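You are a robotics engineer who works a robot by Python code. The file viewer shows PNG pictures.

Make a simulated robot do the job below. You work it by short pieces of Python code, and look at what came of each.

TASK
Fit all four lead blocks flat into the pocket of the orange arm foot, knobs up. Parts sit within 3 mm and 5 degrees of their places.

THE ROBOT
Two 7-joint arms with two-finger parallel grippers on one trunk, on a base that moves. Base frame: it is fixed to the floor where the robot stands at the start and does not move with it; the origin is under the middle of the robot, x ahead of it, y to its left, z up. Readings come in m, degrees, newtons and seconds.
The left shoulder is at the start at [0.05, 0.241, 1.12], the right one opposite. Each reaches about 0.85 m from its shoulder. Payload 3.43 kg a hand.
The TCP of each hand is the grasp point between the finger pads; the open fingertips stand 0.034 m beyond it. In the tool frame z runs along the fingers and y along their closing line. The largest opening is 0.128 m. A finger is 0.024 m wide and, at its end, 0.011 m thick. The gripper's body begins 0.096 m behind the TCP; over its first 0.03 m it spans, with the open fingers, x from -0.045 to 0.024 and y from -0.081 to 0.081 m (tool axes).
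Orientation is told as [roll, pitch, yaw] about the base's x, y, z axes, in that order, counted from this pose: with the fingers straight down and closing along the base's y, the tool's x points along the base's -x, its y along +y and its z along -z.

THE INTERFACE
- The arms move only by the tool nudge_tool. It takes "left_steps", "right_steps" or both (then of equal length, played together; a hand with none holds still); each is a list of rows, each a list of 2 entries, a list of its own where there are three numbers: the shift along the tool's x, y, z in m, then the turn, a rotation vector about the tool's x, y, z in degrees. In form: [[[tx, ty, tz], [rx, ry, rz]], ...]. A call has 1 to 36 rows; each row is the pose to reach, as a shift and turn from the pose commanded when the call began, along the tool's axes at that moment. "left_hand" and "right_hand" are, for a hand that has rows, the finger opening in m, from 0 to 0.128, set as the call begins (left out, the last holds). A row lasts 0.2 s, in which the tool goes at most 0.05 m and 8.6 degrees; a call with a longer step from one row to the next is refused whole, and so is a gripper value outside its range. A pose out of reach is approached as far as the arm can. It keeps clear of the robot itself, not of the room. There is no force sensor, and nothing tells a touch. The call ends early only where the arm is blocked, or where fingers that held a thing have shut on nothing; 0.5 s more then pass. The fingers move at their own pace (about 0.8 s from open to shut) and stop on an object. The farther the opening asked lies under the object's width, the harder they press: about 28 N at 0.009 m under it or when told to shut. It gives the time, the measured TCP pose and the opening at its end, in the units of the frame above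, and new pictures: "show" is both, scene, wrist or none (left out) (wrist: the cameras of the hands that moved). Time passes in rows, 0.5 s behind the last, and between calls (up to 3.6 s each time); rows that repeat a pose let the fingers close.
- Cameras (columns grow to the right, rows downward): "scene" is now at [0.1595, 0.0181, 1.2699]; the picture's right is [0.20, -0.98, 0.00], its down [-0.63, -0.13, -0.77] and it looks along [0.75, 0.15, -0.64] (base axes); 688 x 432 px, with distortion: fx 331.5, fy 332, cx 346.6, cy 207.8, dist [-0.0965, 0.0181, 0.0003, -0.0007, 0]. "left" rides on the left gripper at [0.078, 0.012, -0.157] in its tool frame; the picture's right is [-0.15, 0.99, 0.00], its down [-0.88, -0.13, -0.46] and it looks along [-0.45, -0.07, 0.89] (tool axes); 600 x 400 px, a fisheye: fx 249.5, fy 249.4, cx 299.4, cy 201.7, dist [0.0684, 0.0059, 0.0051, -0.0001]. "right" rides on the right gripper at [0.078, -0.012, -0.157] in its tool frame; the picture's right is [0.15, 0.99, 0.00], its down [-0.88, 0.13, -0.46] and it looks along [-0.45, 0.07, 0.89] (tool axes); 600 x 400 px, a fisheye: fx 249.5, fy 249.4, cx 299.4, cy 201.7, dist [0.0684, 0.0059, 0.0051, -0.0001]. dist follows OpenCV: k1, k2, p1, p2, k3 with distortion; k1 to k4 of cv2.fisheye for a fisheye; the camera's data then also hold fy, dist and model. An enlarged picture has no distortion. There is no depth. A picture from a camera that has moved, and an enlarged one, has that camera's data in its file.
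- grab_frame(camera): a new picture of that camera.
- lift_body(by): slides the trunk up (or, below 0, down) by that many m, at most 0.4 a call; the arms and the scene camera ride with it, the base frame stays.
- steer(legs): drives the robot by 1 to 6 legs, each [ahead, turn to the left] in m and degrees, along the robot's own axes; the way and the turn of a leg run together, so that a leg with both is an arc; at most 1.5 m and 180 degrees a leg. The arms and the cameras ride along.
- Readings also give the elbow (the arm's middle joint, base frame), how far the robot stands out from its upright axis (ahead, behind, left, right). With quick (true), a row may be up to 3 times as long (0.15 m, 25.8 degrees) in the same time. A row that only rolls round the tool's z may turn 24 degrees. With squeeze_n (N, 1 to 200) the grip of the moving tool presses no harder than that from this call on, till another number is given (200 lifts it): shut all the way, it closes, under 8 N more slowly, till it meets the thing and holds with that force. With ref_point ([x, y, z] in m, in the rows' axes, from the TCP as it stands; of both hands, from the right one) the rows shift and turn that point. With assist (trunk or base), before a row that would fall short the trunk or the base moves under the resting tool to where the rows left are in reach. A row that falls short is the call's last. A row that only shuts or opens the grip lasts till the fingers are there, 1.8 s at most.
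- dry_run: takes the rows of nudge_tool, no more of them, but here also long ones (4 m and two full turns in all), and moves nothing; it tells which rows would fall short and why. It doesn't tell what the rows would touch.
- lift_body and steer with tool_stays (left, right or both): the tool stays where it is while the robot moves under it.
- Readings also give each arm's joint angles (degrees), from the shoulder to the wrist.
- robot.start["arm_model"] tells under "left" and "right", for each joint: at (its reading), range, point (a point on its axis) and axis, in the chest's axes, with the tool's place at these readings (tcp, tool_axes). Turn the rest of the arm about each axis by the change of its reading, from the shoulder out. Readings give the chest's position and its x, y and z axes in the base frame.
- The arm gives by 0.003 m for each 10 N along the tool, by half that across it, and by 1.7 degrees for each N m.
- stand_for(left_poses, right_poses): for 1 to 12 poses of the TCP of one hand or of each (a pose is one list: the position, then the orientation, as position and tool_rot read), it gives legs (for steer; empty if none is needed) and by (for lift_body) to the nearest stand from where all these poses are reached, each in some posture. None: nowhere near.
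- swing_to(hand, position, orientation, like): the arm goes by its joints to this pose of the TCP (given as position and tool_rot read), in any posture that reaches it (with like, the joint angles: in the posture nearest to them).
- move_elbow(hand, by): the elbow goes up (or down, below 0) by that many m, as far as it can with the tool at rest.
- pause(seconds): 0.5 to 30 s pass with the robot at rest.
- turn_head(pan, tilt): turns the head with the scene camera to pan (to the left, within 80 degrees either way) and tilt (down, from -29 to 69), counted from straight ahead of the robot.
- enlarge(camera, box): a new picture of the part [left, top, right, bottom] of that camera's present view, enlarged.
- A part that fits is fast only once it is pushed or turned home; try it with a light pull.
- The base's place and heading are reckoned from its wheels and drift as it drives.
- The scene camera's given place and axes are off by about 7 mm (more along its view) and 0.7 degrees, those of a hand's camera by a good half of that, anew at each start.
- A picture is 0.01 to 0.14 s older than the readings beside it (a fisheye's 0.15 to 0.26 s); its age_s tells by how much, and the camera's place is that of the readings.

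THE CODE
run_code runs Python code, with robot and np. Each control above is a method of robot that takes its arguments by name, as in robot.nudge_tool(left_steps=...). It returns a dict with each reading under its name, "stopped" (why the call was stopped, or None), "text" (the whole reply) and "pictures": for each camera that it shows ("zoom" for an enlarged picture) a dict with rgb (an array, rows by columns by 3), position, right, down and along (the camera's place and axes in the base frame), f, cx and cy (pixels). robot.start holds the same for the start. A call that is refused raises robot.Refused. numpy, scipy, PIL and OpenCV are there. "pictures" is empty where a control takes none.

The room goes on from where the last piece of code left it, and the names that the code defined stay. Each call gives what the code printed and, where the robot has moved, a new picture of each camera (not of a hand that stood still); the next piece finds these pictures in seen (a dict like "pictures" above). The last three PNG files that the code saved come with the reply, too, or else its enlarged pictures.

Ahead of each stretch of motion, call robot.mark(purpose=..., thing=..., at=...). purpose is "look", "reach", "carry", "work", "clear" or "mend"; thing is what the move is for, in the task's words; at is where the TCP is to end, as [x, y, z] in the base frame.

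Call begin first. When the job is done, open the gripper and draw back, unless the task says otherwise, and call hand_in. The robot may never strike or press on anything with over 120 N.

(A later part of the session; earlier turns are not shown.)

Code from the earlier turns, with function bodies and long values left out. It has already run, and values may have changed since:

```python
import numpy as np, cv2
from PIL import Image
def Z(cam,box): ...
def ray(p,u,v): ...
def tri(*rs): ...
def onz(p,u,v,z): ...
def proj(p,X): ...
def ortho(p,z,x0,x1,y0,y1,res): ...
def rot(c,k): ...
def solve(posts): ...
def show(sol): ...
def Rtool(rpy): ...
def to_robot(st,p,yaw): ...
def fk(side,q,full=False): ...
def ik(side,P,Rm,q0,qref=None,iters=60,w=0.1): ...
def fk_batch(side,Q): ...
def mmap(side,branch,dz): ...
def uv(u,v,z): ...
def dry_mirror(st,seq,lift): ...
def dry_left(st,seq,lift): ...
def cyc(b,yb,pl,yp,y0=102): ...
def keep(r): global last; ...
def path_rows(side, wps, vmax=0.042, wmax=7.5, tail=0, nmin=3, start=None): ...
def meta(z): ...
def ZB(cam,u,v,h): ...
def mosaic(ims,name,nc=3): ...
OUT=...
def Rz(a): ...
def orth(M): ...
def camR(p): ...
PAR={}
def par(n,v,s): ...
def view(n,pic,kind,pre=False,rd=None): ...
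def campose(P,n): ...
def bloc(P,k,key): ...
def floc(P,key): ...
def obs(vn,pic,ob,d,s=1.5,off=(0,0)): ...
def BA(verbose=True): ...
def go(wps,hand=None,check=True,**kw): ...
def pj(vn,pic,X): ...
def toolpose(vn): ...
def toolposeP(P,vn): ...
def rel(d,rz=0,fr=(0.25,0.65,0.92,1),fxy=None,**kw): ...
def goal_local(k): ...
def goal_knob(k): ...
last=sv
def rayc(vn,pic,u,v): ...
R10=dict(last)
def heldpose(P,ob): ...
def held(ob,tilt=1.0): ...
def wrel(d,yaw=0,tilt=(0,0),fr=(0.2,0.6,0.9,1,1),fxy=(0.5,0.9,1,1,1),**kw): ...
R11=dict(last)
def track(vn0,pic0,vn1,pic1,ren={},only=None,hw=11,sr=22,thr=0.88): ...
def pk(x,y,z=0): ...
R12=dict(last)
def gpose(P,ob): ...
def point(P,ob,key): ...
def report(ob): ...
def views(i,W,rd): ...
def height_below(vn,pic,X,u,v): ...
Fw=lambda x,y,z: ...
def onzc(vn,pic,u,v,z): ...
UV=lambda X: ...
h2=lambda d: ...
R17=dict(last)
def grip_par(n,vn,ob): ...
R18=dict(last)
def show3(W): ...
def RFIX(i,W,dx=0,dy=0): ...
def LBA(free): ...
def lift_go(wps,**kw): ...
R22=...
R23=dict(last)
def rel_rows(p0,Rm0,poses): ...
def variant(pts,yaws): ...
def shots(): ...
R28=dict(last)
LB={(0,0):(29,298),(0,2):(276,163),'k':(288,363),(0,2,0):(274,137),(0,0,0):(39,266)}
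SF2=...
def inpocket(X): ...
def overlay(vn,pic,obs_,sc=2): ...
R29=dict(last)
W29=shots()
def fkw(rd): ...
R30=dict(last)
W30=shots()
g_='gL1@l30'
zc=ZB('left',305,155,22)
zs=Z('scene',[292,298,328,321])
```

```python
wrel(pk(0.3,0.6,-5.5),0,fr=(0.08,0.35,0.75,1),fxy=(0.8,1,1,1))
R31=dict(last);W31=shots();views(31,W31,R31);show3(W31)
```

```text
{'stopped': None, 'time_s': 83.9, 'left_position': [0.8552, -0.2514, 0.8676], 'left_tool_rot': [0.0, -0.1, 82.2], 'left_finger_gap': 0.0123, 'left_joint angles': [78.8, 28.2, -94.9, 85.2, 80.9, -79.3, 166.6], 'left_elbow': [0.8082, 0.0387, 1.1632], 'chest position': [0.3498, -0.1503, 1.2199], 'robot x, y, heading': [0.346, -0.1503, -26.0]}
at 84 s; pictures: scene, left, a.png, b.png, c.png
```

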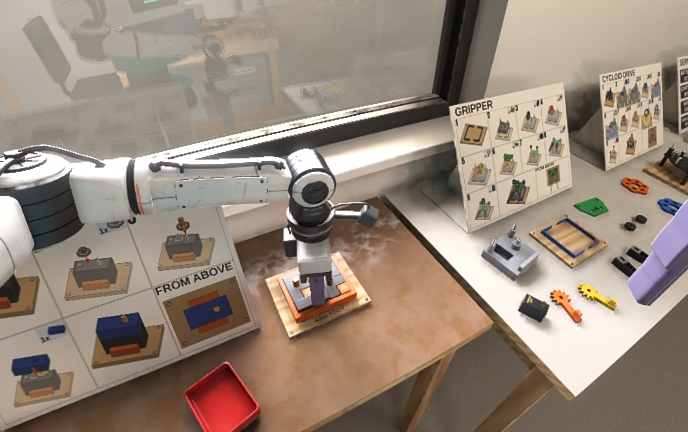

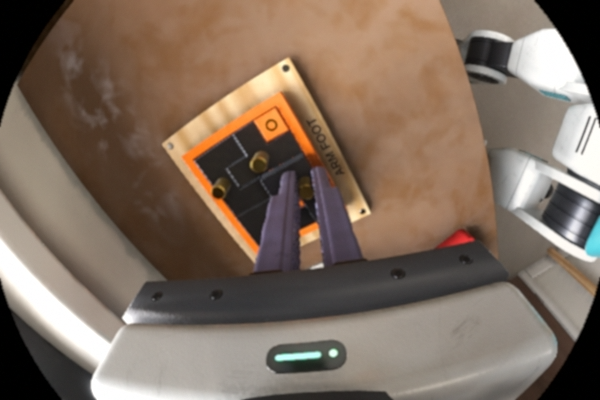

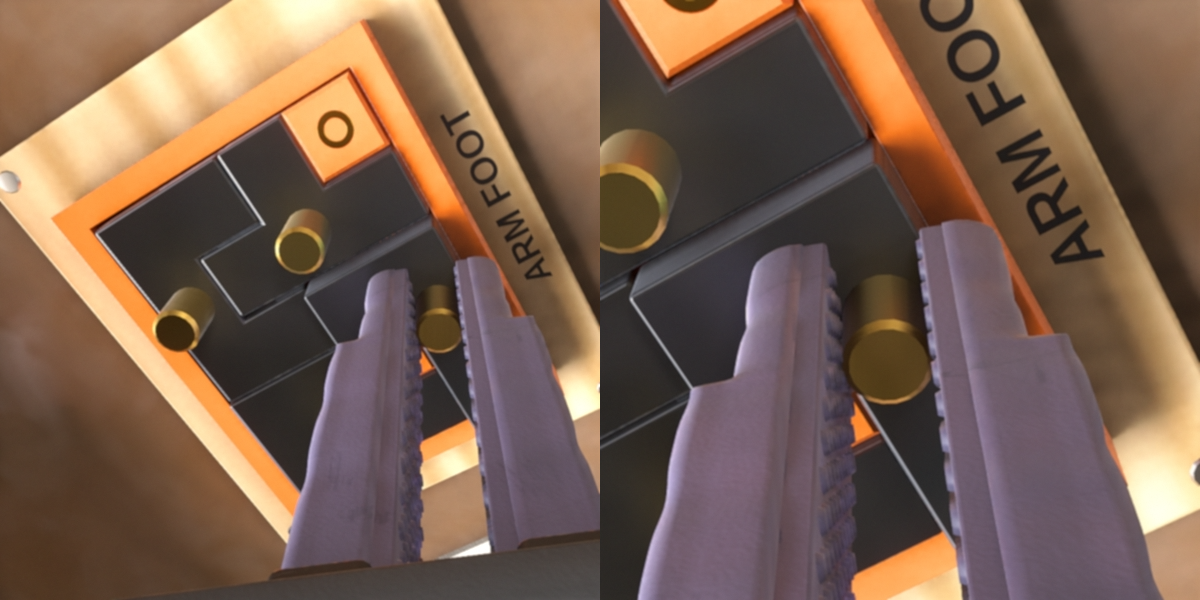

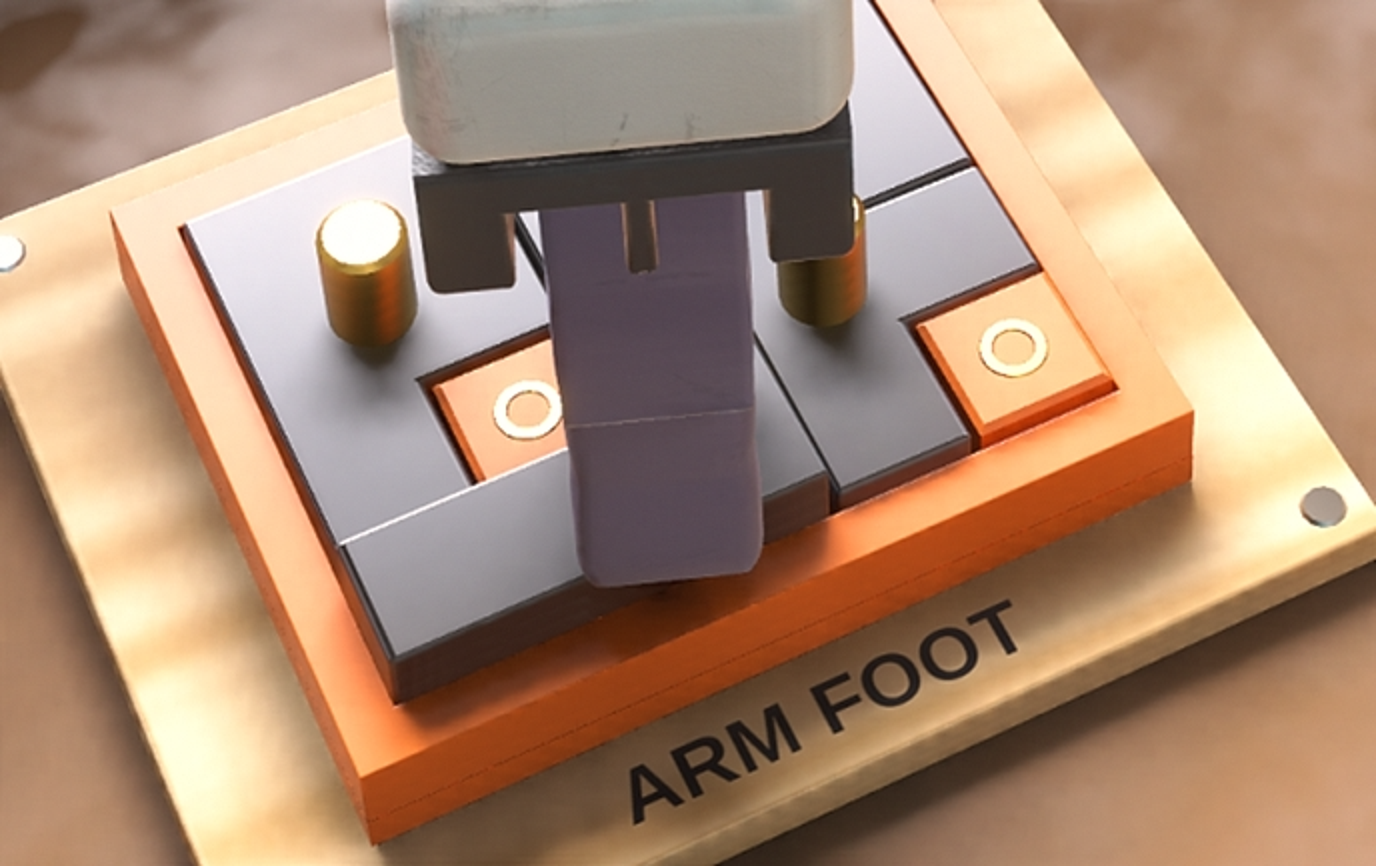

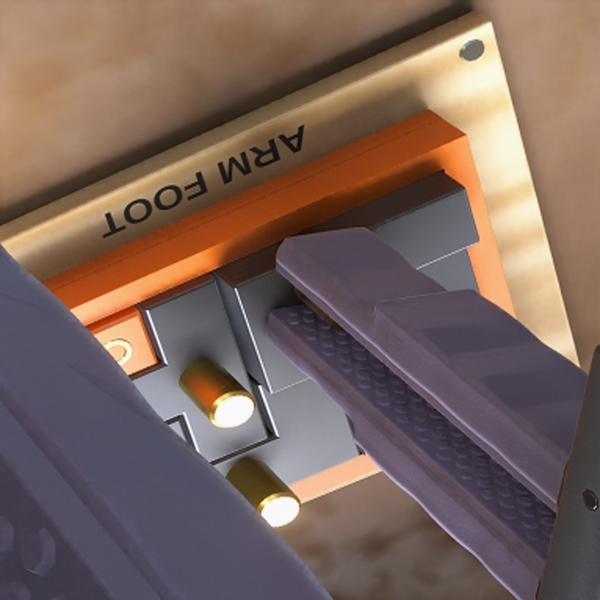

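```python
wrel(pk(0,0,-7.4),0,fr=(0.25,0.65,0.92,1),fxy=(1,1,1,1))
R32=dict(last);W32=shots();show3(W32)
```

```text
{'stopped': None, 'time_s': 84.9, 'left_position': [0.8553, -0.2517, 0.8624], 'left_tool_rot': [0.0, -0.1, 82.2], 'left_finger_gap': 0.0123, 'left_joint angles': [78.2, 28.0, -95.0, 84.7, 80.4, -78.7, 166.4], 'left_elbow': [0.8063, 0.0395, 1.1616], 'chest position': [0.3498, -0.1503, 1.2199], 'robot x, y, heading': [0.346, -0.1503, -26.0]}
at 85 s; pictures: scene, left, a.png, b.png, c.png
```

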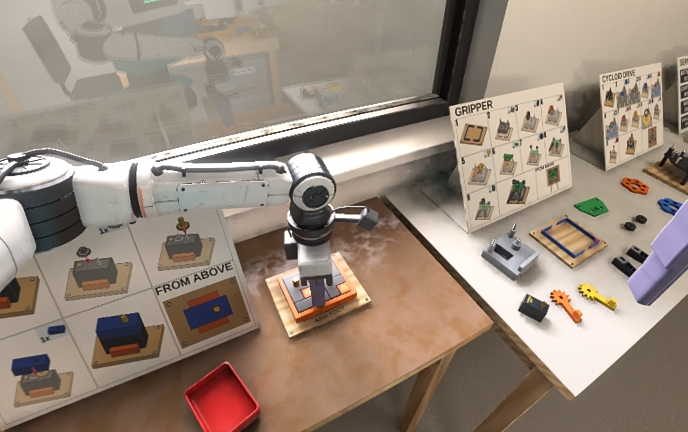

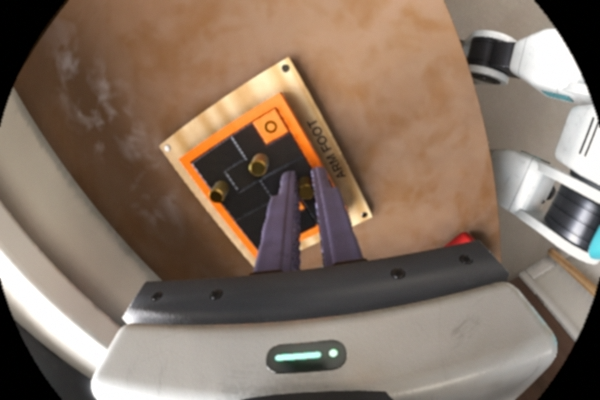

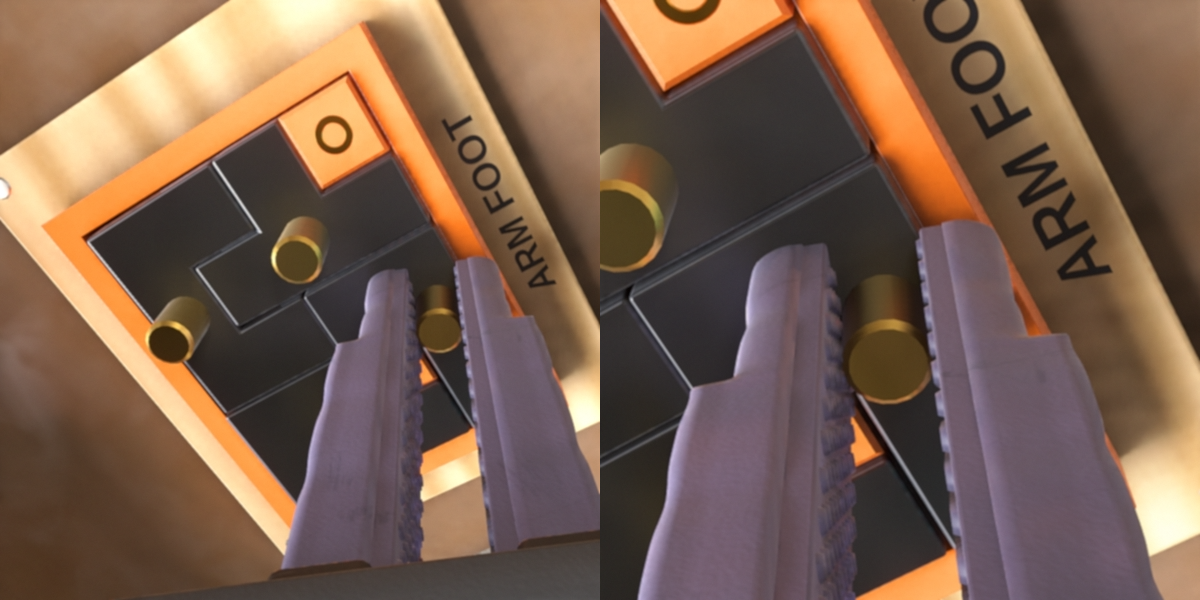

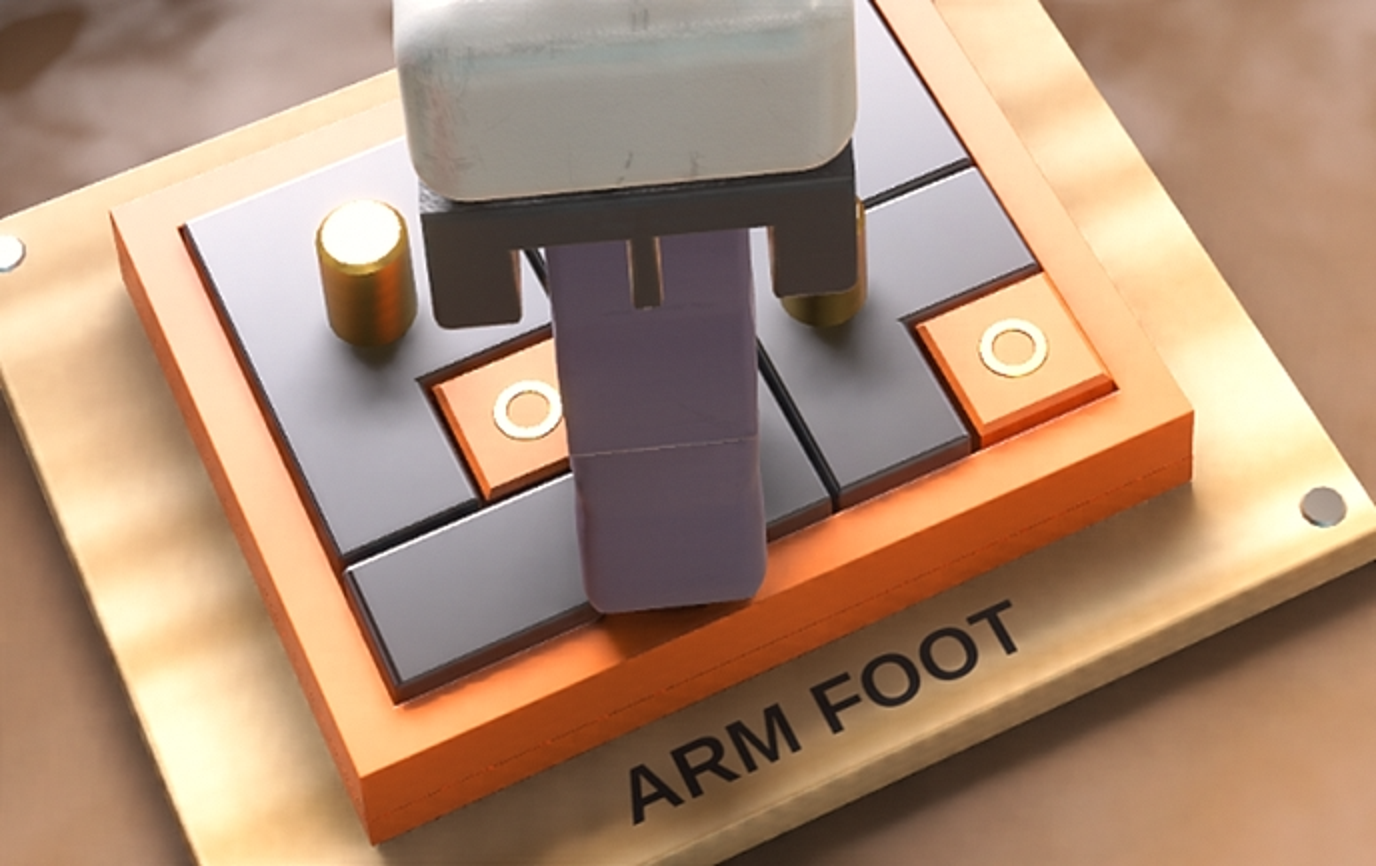

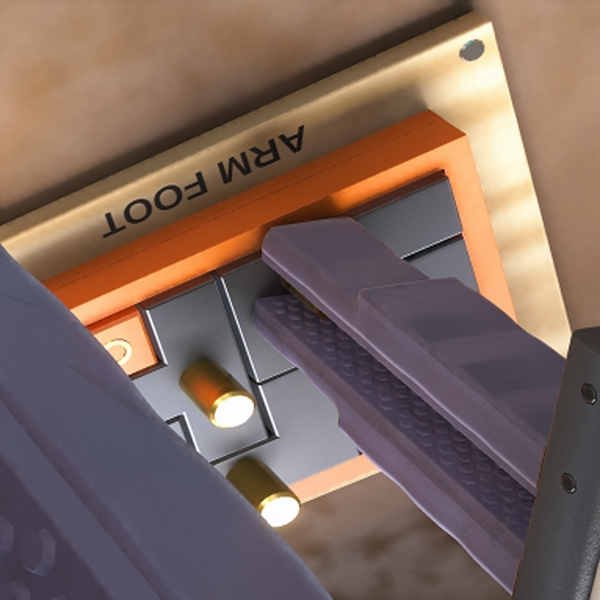

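```python
p=last['left_position'];pe=uv(0.72,-0.27,1.01)
robot.mark(purpose='clear',thing='L-shaped lead block',at=pe)
keep(robot.nudge_tool(left_steps=[[[0,0,0],[0,0,0]]],left_hand=0.028))
p=last['left_position']
go([([p[0],p[1],0.90],82),(pe,60)],hand=0.04)
R33=dict(last)
zE=Z('scene',[278,255,362,318]);Image.fromarray(zE['rgb']).resize((1376,866),Image.BICUBIC).save('a.png')
gl=robot.grab_frame(camera='left')['pictures']['left'];cc=proj(gl,[PAR['F'][0],PAR['F'][1],0.825])[0];print(cc)
lE=ZB('left',cc[0]+5,cc[1],60);rE=ZB('right',445,212,28);mosaic([lE['rgb'],rE['rgb']],'b.png',2)
```

```text
{'stopped': None, 'time_s': 85.5, 'left_position': [0.8551, -0.2517, 0.8619], 'left_tool_rot': [-0.1, 0.0, 82.2], 'left_finger_gap': 0.0286, 'left_joint angles': [78.1, 28.0, -95.0, 84.8, 80.2, -78.6, 166.6], 'left_elbow': [0.807, 0.0352, 1.1604], 'chest position': [0.3495, -0.1502, 1.22], 'robot x, y, heading': [0.346, -0.1503, -26.0]}
9 rows
{'stopped': None, 'time_s': 87.8, 'left_position': [0.7607, -0.1153, 1.009], 'left_tool_rot': [0.1, -0.2, 59.8], 'left_finger_gap': 0.0395, 'left_joint angles': [91.7, 56.2, -86.2, 127.3, 93.9, -93.8, 157.1], 'left_elbow': [0.7806, 0.1834, 1.2256], 'chest position': [0.3499, -0.1503, 1.2186], 'robot x, y, heading': [0.346, -0.1504, -26.0]}
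[169.5339 124.4913]
at 88 s; pictures: scene, left, a.png, b.png
```

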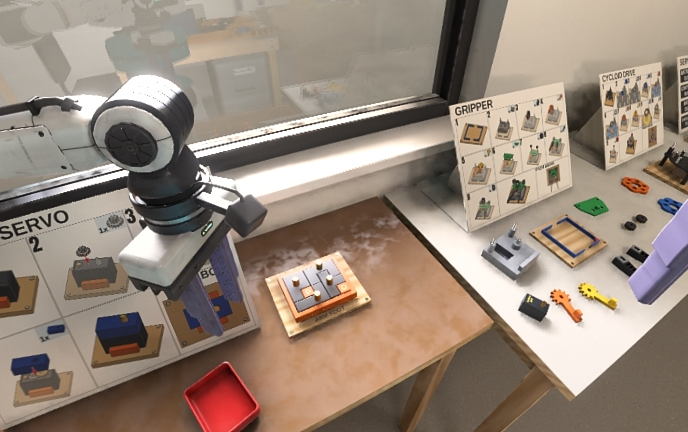

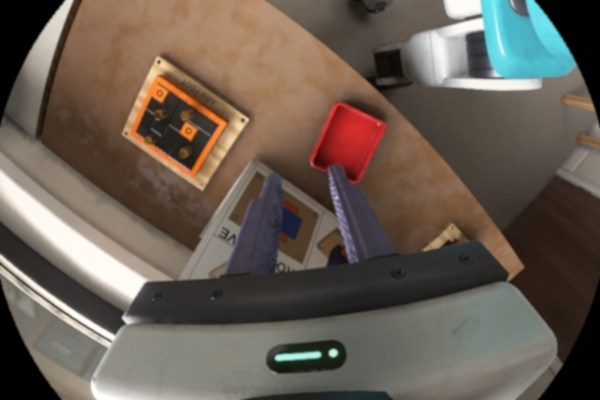

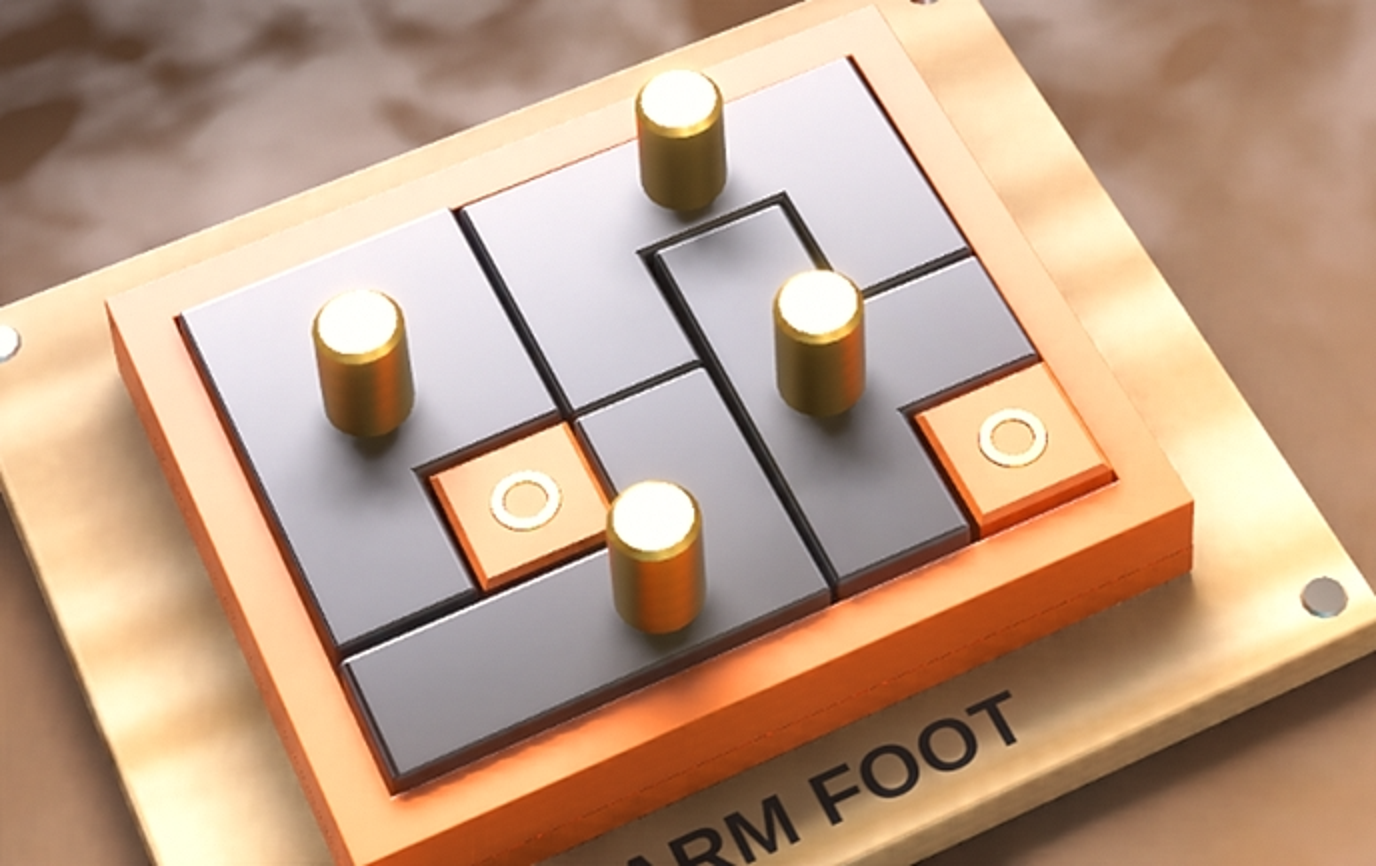

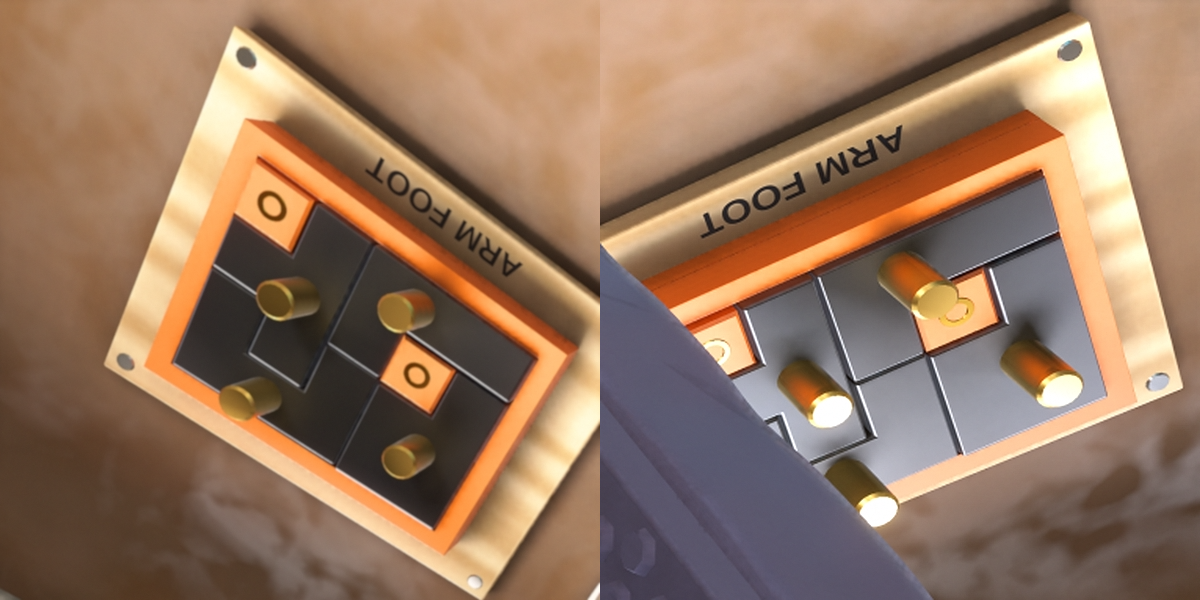

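```python
view('s33',zE,'mS');view('r33',rE,'mR')
obs('s33',zE,'F',h2({'iBL':(174,319),'iBR':(852,55),'iFR':(1117,480),'iFL':(391,797),'oFR':(1194,501),'oBL':(105,302),'p1':(525,500),'p2':(1012,437)}),1)
obs('r33',rE,'F',{'oFL':(1064,134),'iFL':(1040,169),'oBL':(1136,403),'qFL':(1026,108)},off=(600,0));obs('r33',rE,'free',{'FFL':(1070,50),'FBL':(1157,382)},off=(600,0))
g_,a=goal_knob('L');par('hL',[g_[0],g_[1],PAR['hT'][2],a,0,0],[.003,.003,.003,3,2,2])
obs('s33',zE,'hL',h2({(3,1):(342,660),(3,2):(396,780),(0,2):(830,589),(0,0):(704,365),(1,0):(577,419),'k':(654,513)}),1)
obs('r33',rE,'hL',{(0,2):(817,278),(0,0):(855,380),(3,2):(1045,176),(3,1):(1059,231),'k':(935,300)},off=(600,0))
for k,s_,r_ in (('T',(818,301),(831,411)),('U',(679,98),(878,511)),('P',(358,320),(1060,390))):
    obs('s33',zE,'h'+k,h2({'k':s_}),1);obs('r33',rE,'h'+k,{'k':r_},off=(600,0))
LBA(['vs33','vr33','hL'])
for k in 'TUPL': report('h'+k)
```

```text
rms 0.5089993684494303
hT to go: world [ 0.3254 -0.0667 -0.3522] pocket [ 0.1362  0.303  -0.3522] yaw 0.09 z axis [0.0135 0.0015] above rim -10.49
hU to go: world [ 1.055  -0.3728 -0.5428] pocket [ 0.5945  0.948  -0.5428] yaw -0.74 z axis [-0.0012 -0.0078] above rim -10.3
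hP to go: world [-0.0809 -0.1664 -0.26  ] pocket [ 0.1447 -0.1153 -0.26  ] yaw -0.57 z axis [0.008  0.0034] above rim -10.58
hL to go: world [ 0.4739  0.1408 -0.4212] pocket [-0.0337  0.4932 -0.4212] yaw -0.35 z axis [ 0.0173 -0.2176] above rim -10.42
at 88 s; pictures: none, as the robot has not moved
```

Request:
hand_in()

```text
Handed in.
```

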